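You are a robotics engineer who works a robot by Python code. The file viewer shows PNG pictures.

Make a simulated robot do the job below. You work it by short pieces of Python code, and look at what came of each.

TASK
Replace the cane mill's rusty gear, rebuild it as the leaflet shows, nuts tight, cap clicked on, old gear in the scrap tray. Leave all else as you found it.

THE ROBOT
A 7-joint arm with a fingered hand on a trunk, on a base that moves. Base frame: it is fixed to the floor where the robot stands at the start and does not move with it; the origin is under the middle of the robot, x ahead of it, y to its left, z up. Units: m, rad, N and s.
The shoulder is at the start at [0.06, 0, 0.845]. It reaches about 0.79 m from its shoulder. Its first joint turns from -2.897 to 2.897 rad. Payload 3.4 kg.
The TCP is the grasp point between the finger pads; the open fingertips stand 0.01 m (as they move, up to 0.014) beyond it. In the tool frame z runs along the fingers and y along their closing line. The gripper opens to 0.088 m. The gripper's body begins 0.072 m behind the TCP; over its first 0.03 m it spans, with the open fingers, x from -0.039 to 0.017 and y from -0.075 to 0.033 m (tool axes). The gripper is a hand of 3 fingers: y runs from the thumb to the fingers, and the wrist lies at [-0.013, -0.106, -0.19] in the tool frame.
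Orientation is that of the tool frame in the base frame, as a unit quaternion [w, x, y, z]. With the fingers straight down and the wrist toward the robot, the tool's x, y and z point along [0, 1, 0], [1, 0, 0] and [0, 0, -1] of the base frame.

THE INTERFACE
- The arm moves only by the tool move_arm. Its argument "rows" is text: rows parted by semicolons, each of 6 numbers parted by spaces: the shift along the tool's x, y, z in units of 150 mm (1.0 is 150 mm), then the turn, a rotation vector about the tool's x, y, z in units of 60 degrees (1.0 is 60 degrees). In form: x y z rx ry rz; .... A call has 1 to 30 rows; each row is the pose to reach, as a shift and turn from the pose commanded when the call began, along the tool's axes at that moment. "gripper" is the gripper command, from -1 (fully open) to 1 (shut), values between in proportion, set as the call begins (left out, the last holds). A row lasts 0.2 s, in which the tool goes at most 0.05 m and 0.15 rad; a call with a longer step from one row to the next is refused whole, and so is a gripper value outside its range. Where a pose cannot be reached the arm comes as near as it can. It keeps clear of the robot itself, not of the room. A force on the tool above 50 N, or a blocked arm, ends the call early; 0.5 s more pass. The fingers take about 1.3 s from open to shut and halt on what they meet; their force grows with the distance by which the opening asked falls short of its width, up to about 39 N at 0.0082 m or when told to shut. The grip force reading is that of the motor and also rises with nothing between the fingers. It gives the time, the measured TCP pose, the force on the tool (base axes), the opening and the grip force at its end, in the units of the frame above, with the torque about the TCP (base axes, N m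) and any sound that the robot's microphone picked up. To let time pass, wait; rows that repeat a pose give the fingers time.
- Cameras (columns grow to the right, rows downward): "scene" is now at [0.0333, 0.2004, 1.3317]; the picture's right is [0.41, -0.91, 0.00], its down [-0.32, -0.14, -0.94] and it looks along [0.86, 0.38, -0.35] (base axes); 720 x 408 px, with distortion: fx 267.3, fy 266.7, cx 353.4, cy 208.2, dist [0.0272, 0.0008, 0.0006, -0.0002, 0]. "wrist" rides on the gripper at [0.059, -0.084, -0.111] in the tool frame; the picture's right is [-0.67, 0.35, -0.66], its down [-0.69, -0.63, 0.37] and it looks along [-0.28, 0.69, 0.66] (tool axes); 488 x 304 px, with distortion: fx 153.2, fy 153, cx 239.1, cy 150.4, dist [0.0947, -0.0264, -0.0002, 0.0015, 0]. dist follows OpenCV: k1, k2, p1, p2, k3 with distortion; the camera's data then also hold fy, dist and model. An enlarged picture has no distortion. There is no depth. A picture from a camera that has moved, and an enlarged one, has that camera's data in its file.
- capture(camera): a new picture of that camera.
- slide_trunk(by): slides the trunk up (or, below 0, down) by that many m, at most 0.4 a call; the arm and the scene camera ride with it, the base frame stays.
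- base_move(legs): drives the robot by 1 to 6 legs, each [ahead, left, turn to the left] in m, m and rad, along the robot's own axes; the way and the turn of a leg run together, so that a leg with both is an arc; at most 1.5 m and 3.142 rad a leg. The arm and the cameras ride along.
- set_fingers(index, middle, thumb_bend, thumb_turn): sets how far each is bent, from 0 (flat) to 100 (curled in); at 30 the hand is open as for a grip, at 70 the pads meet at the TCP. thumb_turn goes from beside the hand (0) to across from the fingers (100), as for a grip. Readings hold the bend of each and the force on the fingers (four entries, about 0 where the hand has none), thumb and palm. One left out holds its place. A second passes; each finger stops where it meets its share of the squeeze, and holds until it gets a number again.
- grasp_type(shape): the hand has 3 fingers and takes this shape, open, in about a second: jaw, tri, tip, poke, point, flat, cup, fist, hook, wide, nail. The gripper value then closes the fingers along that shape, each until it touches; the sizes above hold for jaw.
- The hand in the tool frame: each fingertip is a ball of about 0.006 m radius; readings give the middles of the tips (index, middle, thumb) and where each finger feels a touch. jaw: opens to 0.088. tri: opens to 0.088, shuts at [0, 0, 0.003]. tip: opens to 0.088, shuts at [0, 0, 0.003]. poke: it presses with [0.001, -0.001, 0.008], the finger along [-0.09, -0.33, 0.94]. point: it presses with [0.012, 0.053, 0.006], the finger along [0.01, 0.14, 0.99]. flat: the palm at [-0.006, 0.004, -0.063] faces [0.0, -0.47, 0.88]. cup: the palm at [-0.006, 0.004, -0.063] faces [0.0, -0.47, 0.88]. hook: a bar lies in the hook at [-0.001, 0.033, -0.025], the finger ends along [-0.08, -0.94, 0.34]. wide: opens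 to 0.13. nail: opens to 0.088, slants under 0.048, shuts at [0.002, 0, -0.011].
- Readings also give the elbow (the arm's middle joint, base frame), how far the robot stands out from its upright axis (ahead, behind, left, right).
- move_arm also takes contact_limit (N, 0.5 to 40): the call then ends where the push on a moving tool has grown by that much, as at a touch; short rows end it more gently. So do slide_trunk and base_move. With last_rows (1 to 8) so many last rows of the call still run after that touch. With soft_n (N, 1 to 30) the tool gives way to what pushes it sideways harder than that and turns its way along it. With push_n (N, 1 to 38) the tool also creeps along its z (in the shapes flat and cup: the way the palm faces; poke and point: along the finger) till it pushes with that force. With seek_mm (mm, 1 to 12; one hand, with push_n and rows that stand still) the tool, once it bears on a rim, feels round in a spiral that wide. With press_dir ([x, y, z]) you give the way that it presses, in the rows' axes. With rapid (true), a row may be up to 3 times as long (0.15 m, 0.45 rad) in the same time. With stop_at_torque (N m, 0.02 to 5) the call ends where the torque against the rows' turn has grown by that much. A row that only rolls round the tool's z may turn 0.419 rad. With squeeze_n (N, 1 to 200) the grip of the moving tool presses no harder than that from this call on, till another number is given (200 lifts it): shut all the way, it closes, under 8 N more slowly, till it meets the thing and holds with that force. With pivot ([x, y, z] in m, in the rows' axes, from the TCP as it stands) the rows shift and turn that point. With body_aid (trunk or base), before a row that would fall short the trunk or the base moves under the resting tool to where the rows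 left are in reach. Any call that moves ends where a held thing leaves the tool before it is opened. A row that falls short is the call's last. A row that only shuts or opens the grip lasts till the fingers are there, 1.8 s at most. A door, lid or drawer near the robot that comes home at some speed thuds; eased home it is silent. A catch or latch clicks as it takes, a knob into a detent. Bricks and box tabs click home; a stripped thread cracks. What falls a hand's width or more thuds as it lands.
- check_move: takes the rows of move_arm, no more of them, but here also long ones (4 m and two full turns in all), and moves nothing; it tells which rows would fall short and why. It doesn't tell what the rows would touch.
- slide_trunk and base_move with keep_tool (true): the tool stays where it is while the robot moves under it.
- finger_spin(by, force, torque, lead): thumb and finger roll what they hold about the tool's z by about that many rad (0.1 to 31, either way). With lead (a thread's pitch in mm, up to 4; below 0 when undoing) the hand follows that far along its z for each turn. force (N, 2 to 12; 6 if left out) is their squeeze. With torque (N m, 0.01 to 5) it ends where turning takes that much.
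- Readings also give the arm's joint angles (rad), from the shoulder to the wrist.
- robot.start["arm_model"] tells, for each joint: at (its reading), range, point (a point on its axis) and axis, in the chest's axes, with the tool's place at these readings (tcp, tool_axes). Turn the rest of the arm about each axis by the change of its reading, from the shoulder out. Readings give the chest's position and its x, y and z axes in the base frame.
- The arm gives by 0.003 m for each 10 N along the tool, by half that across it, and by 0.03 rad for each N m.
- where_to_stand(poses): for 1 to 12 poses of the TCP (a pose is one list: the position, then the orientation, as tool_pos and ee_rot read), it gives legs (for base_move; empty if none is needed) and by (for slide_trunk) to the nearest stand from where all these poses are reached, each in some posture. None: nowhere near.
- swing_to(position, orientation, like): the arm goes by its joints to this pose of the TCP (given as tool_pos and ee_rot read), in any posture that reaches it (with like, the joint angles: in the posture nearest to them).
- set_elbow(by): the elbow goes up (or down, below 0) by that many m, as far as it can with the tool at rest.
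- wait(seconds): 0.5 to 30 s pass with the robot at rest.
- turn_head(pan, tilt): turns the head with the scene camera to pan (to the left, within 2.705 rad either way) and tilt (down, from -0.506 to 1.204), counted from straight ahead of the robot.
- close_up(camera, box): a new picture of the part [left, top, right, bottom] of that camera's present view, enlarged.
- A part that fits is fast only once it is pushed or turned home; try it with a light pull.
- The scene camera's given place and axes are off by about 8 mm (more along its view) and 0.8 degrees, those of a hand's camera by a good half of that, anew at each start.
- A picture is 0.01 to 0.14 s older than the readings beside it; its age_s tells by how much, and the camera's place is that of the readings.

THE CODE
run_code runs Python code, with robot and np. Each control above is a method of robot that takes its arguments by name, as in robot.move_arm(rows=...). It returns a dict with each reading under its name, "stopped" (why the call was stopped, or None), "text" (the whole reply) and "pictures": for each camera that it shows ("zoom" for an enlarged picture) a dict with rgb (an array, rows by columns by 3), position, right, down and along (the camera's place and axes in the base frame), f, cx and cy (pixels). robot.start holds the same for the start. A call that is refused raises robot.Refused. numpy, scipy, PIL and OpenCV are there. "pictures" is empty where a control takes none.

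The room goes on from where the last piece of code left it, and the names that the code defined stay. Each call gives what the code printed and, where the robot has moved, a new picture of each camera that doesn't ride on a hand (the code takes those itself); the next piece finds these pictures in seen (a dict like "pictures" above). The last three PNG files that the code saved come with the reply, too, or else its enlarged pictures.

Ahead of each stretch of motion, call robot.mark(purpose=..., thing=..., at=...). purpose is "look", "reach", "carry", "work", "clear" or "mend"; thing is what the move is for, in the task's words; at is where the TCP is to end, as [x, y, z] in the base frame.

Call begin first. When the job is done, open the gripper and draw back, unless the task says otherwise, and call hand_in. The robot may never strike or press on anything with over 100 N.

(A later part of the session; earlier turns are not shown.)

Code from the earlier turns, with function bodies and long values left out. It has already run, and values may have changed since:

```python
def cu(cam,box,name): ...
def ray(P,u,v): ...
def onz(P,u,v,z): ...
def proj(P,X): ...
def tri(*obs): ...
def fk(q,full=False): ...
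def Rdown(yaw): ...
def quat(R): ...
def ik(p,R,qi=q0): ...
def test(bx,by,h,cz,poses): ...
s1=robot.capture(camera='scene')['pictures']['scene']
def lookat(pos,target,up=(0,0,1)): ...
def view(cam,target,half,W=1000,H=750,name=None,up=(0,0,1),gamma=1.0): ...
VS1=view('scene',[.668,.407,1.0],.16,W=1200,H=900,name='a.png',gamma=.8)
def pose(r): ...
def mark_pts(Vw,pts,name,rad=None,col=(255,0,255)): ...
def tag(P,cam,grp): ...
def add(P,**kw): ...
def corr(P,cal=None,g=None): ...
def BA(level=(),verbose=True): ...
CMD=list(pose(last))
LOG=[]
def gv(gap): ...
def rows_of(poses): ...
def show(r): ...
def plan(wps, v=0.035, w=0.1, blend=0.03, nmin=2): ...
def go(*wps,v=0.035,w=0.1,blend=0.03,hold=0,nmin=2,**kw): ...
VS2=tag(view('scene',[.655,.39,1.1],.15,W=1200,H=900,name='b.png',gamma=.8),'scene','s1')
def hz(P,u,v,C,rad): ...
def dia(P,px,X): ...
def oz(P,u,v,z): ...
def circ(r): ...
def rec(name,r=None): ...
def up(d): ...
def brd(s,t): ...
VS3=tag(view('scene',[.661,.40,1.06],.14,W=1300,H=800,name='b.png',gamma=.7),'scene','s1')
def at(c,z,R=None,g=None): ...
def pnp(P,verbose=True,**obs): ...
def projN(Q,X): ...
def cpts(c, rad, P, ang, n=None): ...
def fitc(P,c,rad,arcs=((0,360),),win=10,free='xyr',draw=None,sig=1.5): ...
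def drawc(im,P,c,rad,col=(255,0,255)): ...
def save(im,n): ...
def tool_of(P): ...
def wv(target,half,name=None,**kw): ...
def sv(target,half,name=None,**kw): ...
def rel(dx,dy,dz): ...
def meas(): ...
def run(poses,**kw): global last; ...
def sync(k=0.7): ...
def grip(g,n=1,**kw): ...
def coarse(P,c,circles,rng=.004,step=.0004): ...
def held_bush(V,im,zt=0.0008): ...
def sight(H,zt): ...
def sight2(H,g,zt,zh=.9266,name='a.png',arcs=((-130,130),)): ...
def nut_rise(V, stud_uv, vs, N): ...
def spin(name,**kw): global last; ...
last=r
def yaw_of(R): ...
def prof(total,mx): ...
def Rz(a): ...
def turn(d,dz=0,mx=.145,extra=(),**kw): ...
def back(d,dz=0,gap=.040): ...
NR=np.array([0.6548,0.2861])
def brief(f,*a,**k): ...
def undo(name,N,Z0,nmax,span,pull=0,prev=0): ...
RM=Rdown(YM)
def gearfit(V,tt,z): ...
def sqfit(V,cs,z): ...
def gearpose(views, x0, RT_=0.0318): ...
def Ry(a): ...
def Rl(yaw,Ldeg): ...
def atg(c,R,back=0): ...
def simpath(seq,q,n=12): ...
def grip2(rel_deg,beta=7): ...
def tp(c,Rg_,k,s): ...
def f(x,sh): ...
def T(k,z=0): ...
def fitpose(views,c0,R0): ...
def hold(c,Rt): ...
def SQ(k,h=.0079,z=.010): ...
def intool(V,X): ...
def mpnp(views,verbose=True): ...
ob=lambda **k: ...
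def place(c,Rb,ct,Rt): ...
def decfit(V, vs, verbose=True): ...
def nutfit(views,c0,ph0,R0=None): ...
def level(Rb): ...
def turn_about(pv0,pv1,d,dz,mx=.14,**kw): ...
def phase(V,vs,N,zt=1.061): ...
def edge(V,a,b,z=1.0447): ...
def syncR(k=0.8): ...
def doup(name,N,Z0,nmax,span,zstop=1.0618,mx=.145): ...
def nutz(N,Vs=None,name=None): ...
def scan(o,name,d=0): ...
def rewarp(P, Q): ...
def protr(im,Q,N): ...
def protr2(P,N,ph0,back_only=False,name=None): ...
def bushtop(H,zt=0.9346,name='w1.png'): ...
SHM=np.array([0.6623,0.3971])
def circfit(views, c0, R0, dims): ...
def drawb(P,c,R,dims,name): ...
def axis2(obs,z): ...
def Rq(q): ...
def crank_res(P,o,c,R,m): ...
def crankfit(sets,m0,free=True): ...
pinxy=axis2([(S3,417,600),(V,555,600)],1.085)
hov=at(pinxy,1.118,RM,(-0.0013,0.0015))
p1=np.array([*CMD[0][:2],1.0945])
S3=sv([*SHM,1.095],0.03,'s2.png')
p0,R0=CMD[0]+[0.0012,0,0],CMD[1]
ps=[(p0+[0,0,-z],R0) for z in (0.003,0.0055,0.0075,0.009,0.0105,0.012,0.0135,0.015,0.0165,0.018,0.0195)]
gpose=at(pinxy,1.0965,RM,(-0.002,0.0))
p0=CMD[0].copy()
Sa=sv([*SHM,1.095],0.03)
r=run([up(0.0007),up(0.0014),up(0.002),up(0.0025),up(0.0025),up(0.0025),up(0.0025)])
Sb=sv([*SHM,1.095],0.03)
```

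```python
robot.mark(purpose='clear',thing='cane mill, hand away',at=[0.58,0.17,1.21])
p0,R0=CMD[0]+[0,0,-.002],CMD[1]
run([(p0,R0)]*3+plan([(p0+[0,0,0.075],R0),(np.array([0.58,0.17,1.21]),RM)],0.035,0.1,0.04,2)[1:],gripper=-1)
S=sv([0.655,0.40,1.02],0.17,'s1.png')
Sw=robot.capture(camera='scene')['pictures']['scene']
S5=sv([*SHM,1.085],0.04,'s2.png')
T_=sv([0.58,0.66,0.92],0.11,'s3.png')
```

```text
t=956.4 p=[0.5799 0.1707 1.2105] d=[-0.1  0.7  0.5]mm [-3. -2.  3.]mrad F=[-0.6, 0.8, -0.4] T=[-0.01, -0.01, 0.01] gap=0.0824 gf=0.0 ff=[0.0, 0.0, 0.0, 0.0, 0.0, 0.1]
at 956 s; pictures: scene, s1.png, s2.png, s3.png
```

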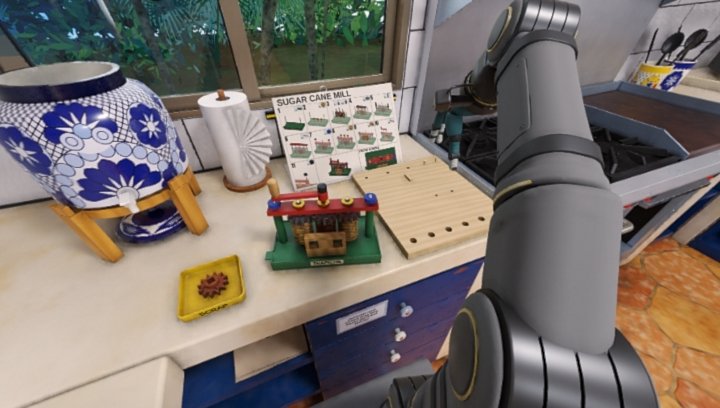

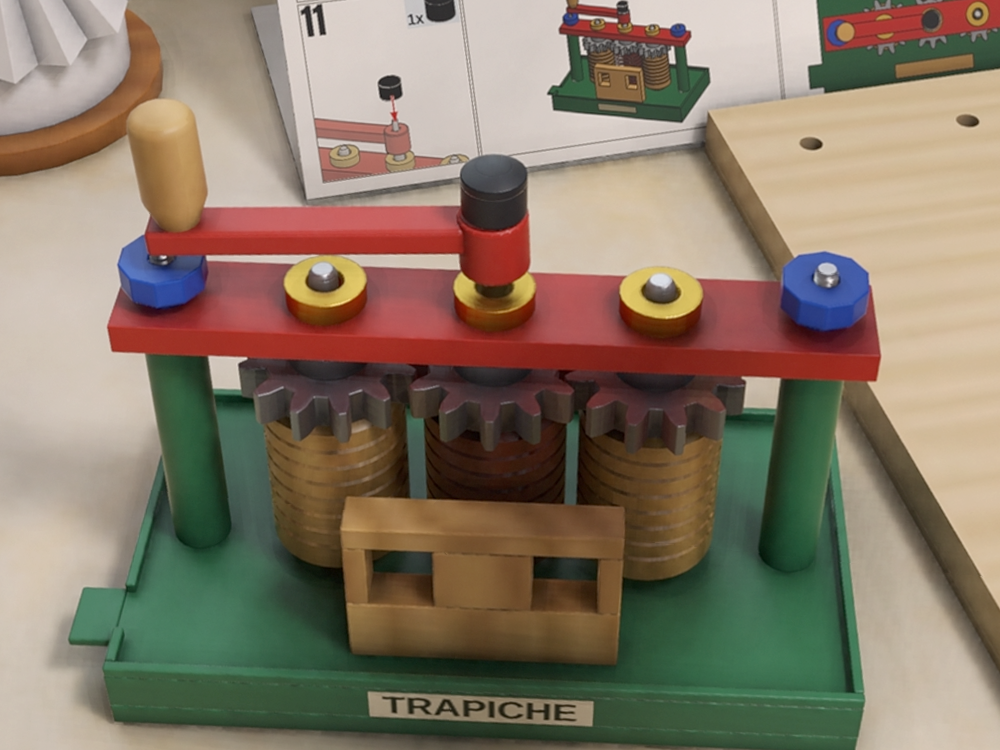

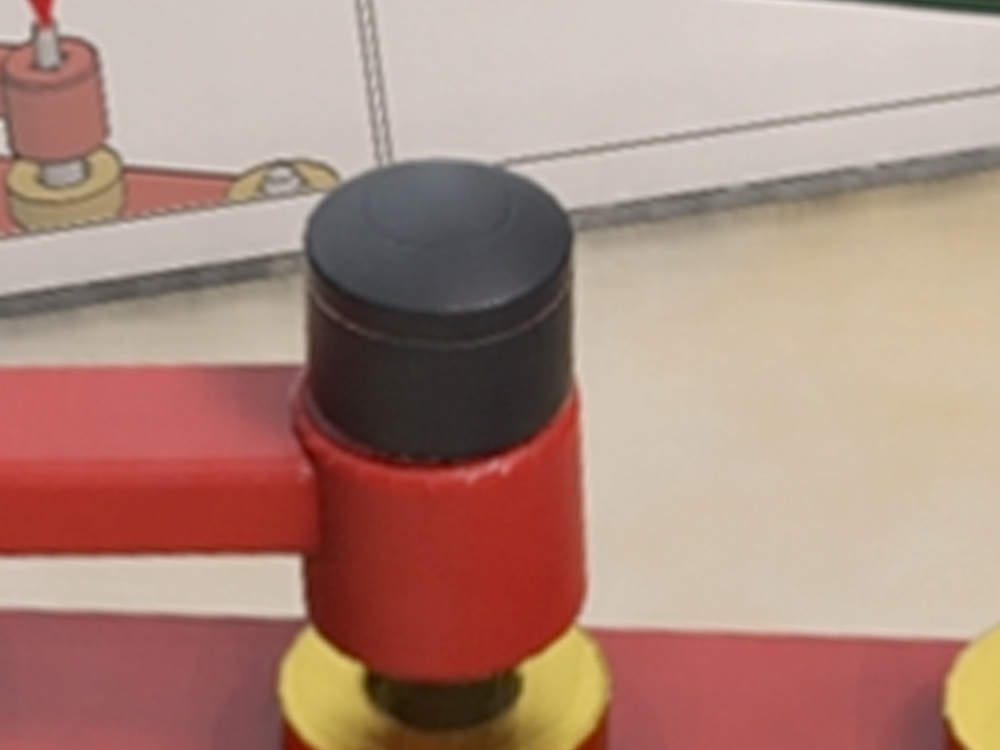

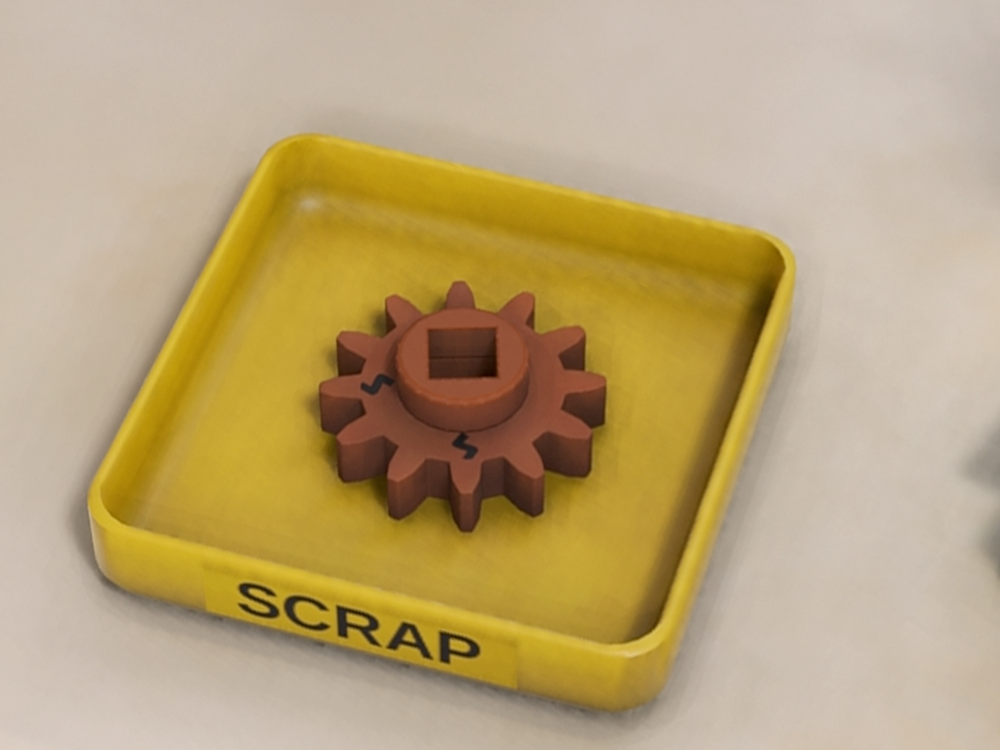

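```python
save(np.hstack([rewarp(VS1,S),S['rgb']]),'a.png')
print('R',protr2(sv([*NR,1.06],.03),NR,28))
L=sv([0.90,0.34,1.03],0.17,'b.png',W=1400,H=1000)
save(np.vstack([s1['rgb'],Sw['rgb']]),'c.png')
```

```text
R {'protr_mm': np.float64(4.483), 'phase': np.float64(29.4), 'd': np.float64(0.0061), 'res': np.float64(0.68)}
at 956 s; pictures: a.png, b.png, c.png
```

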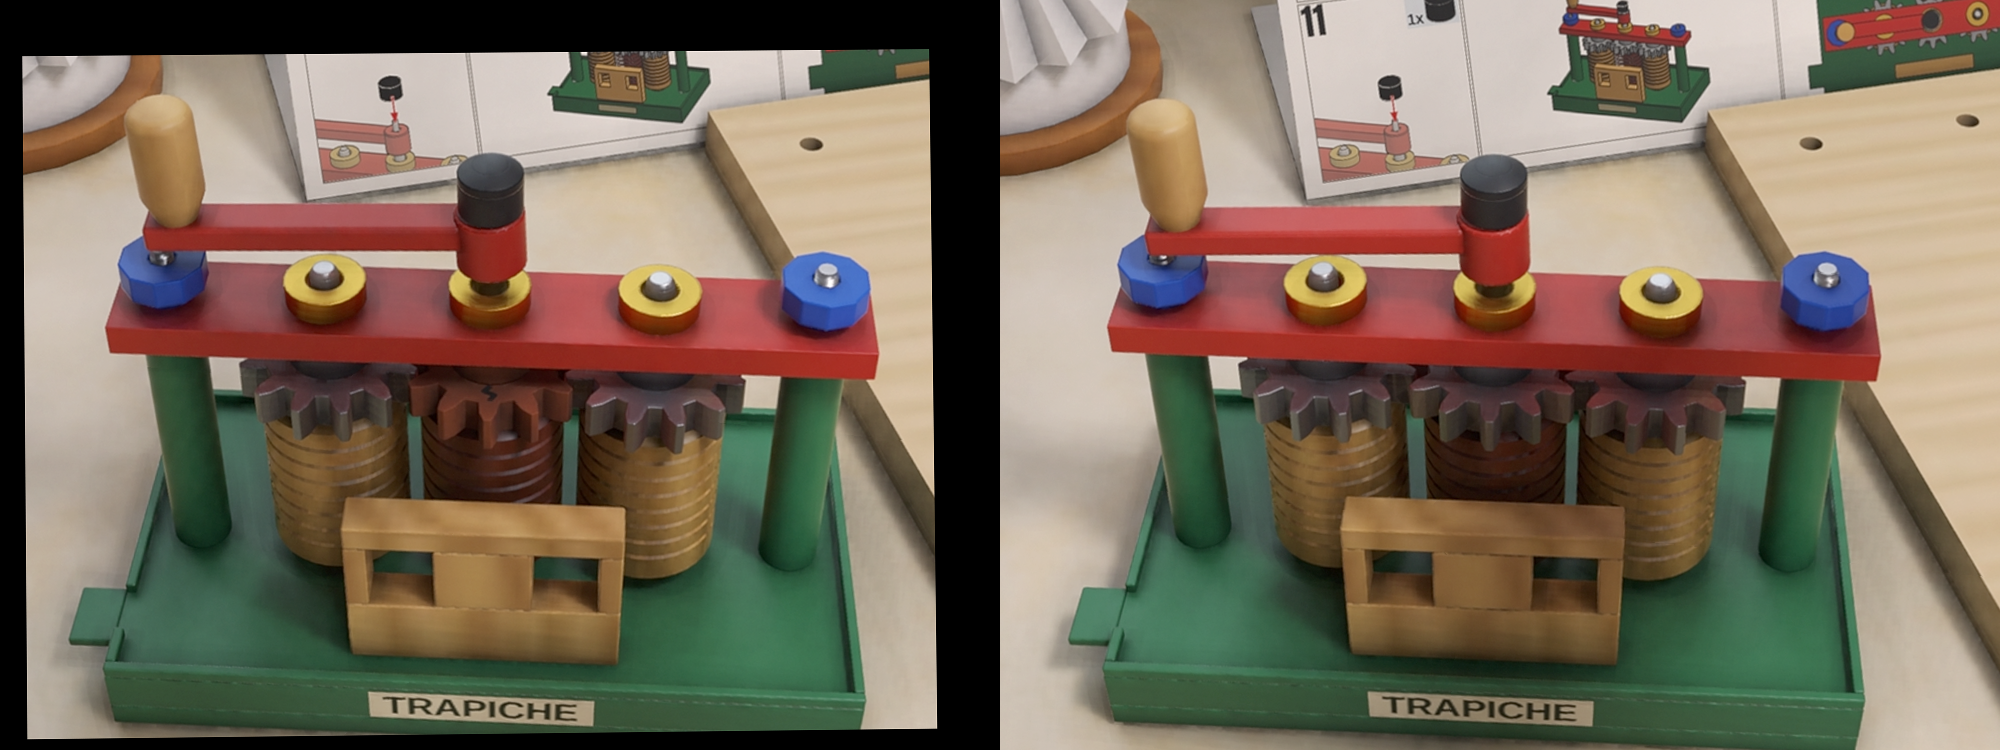

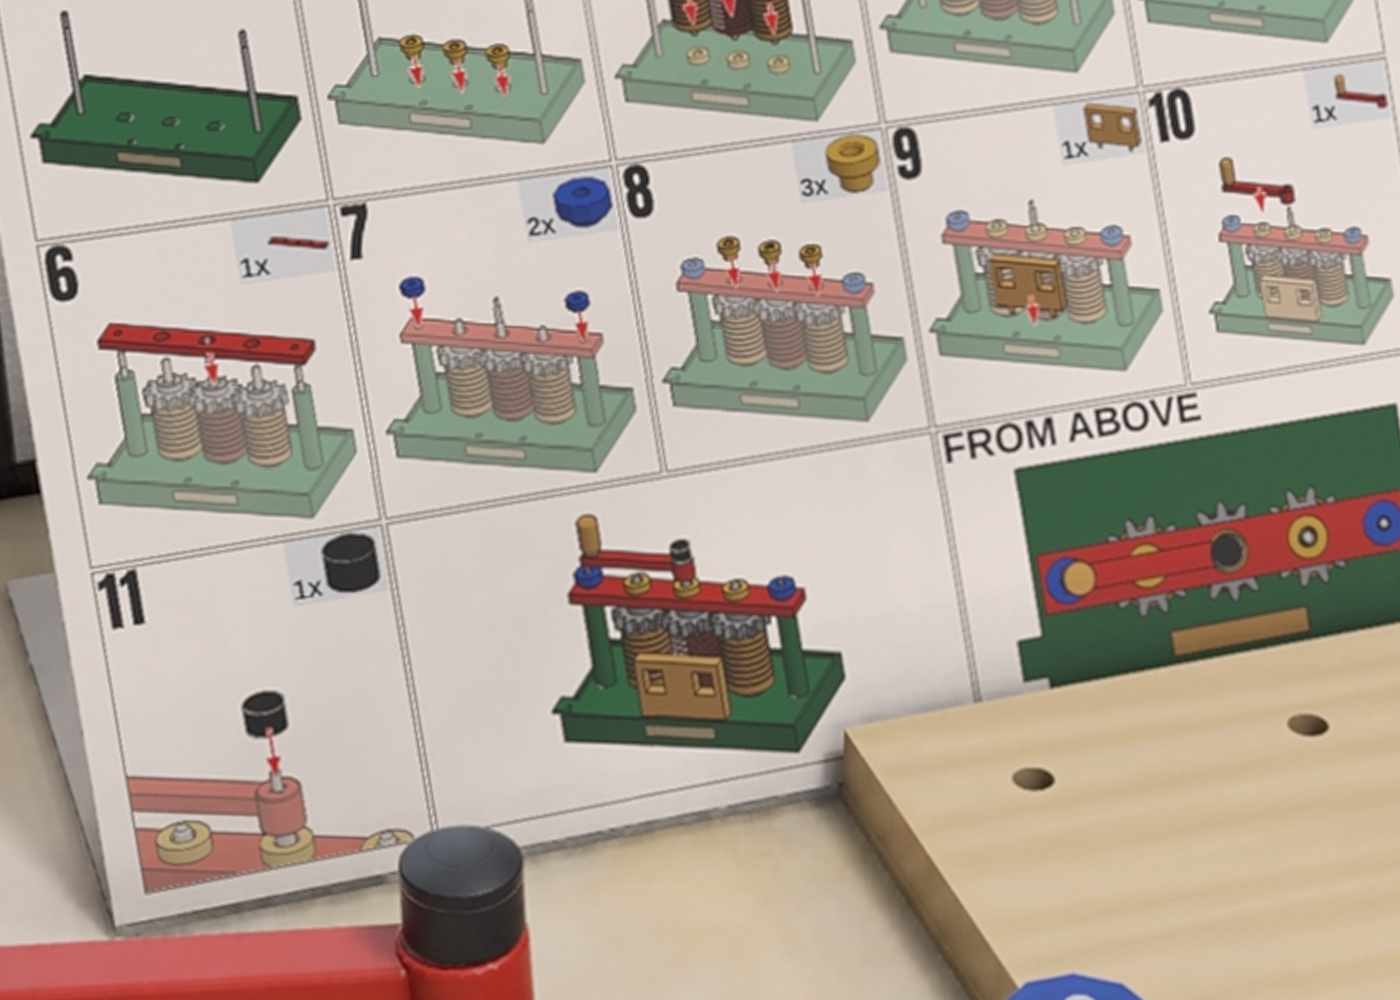

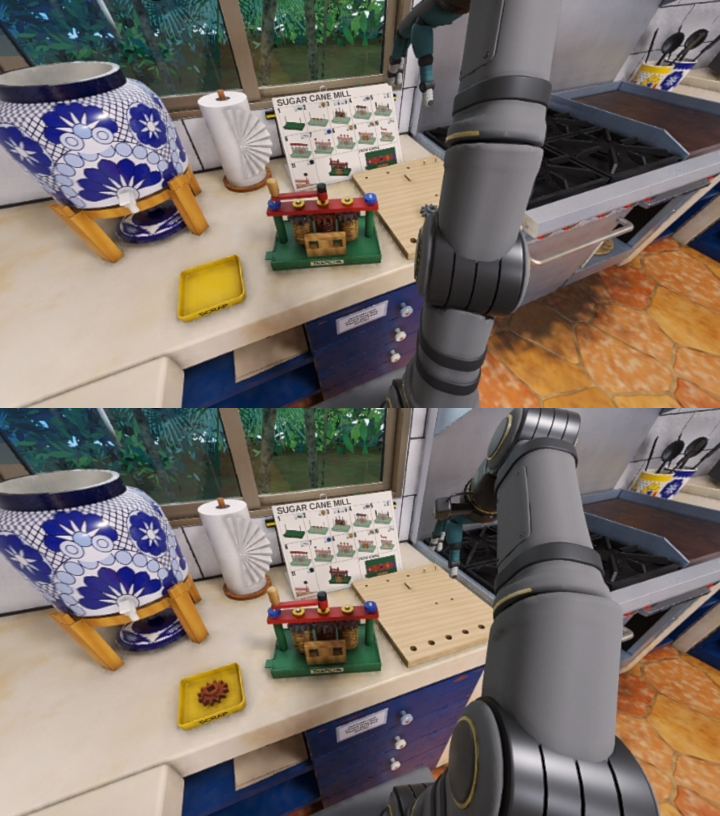

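Request:
hand_in()

```text
Handed in.
```

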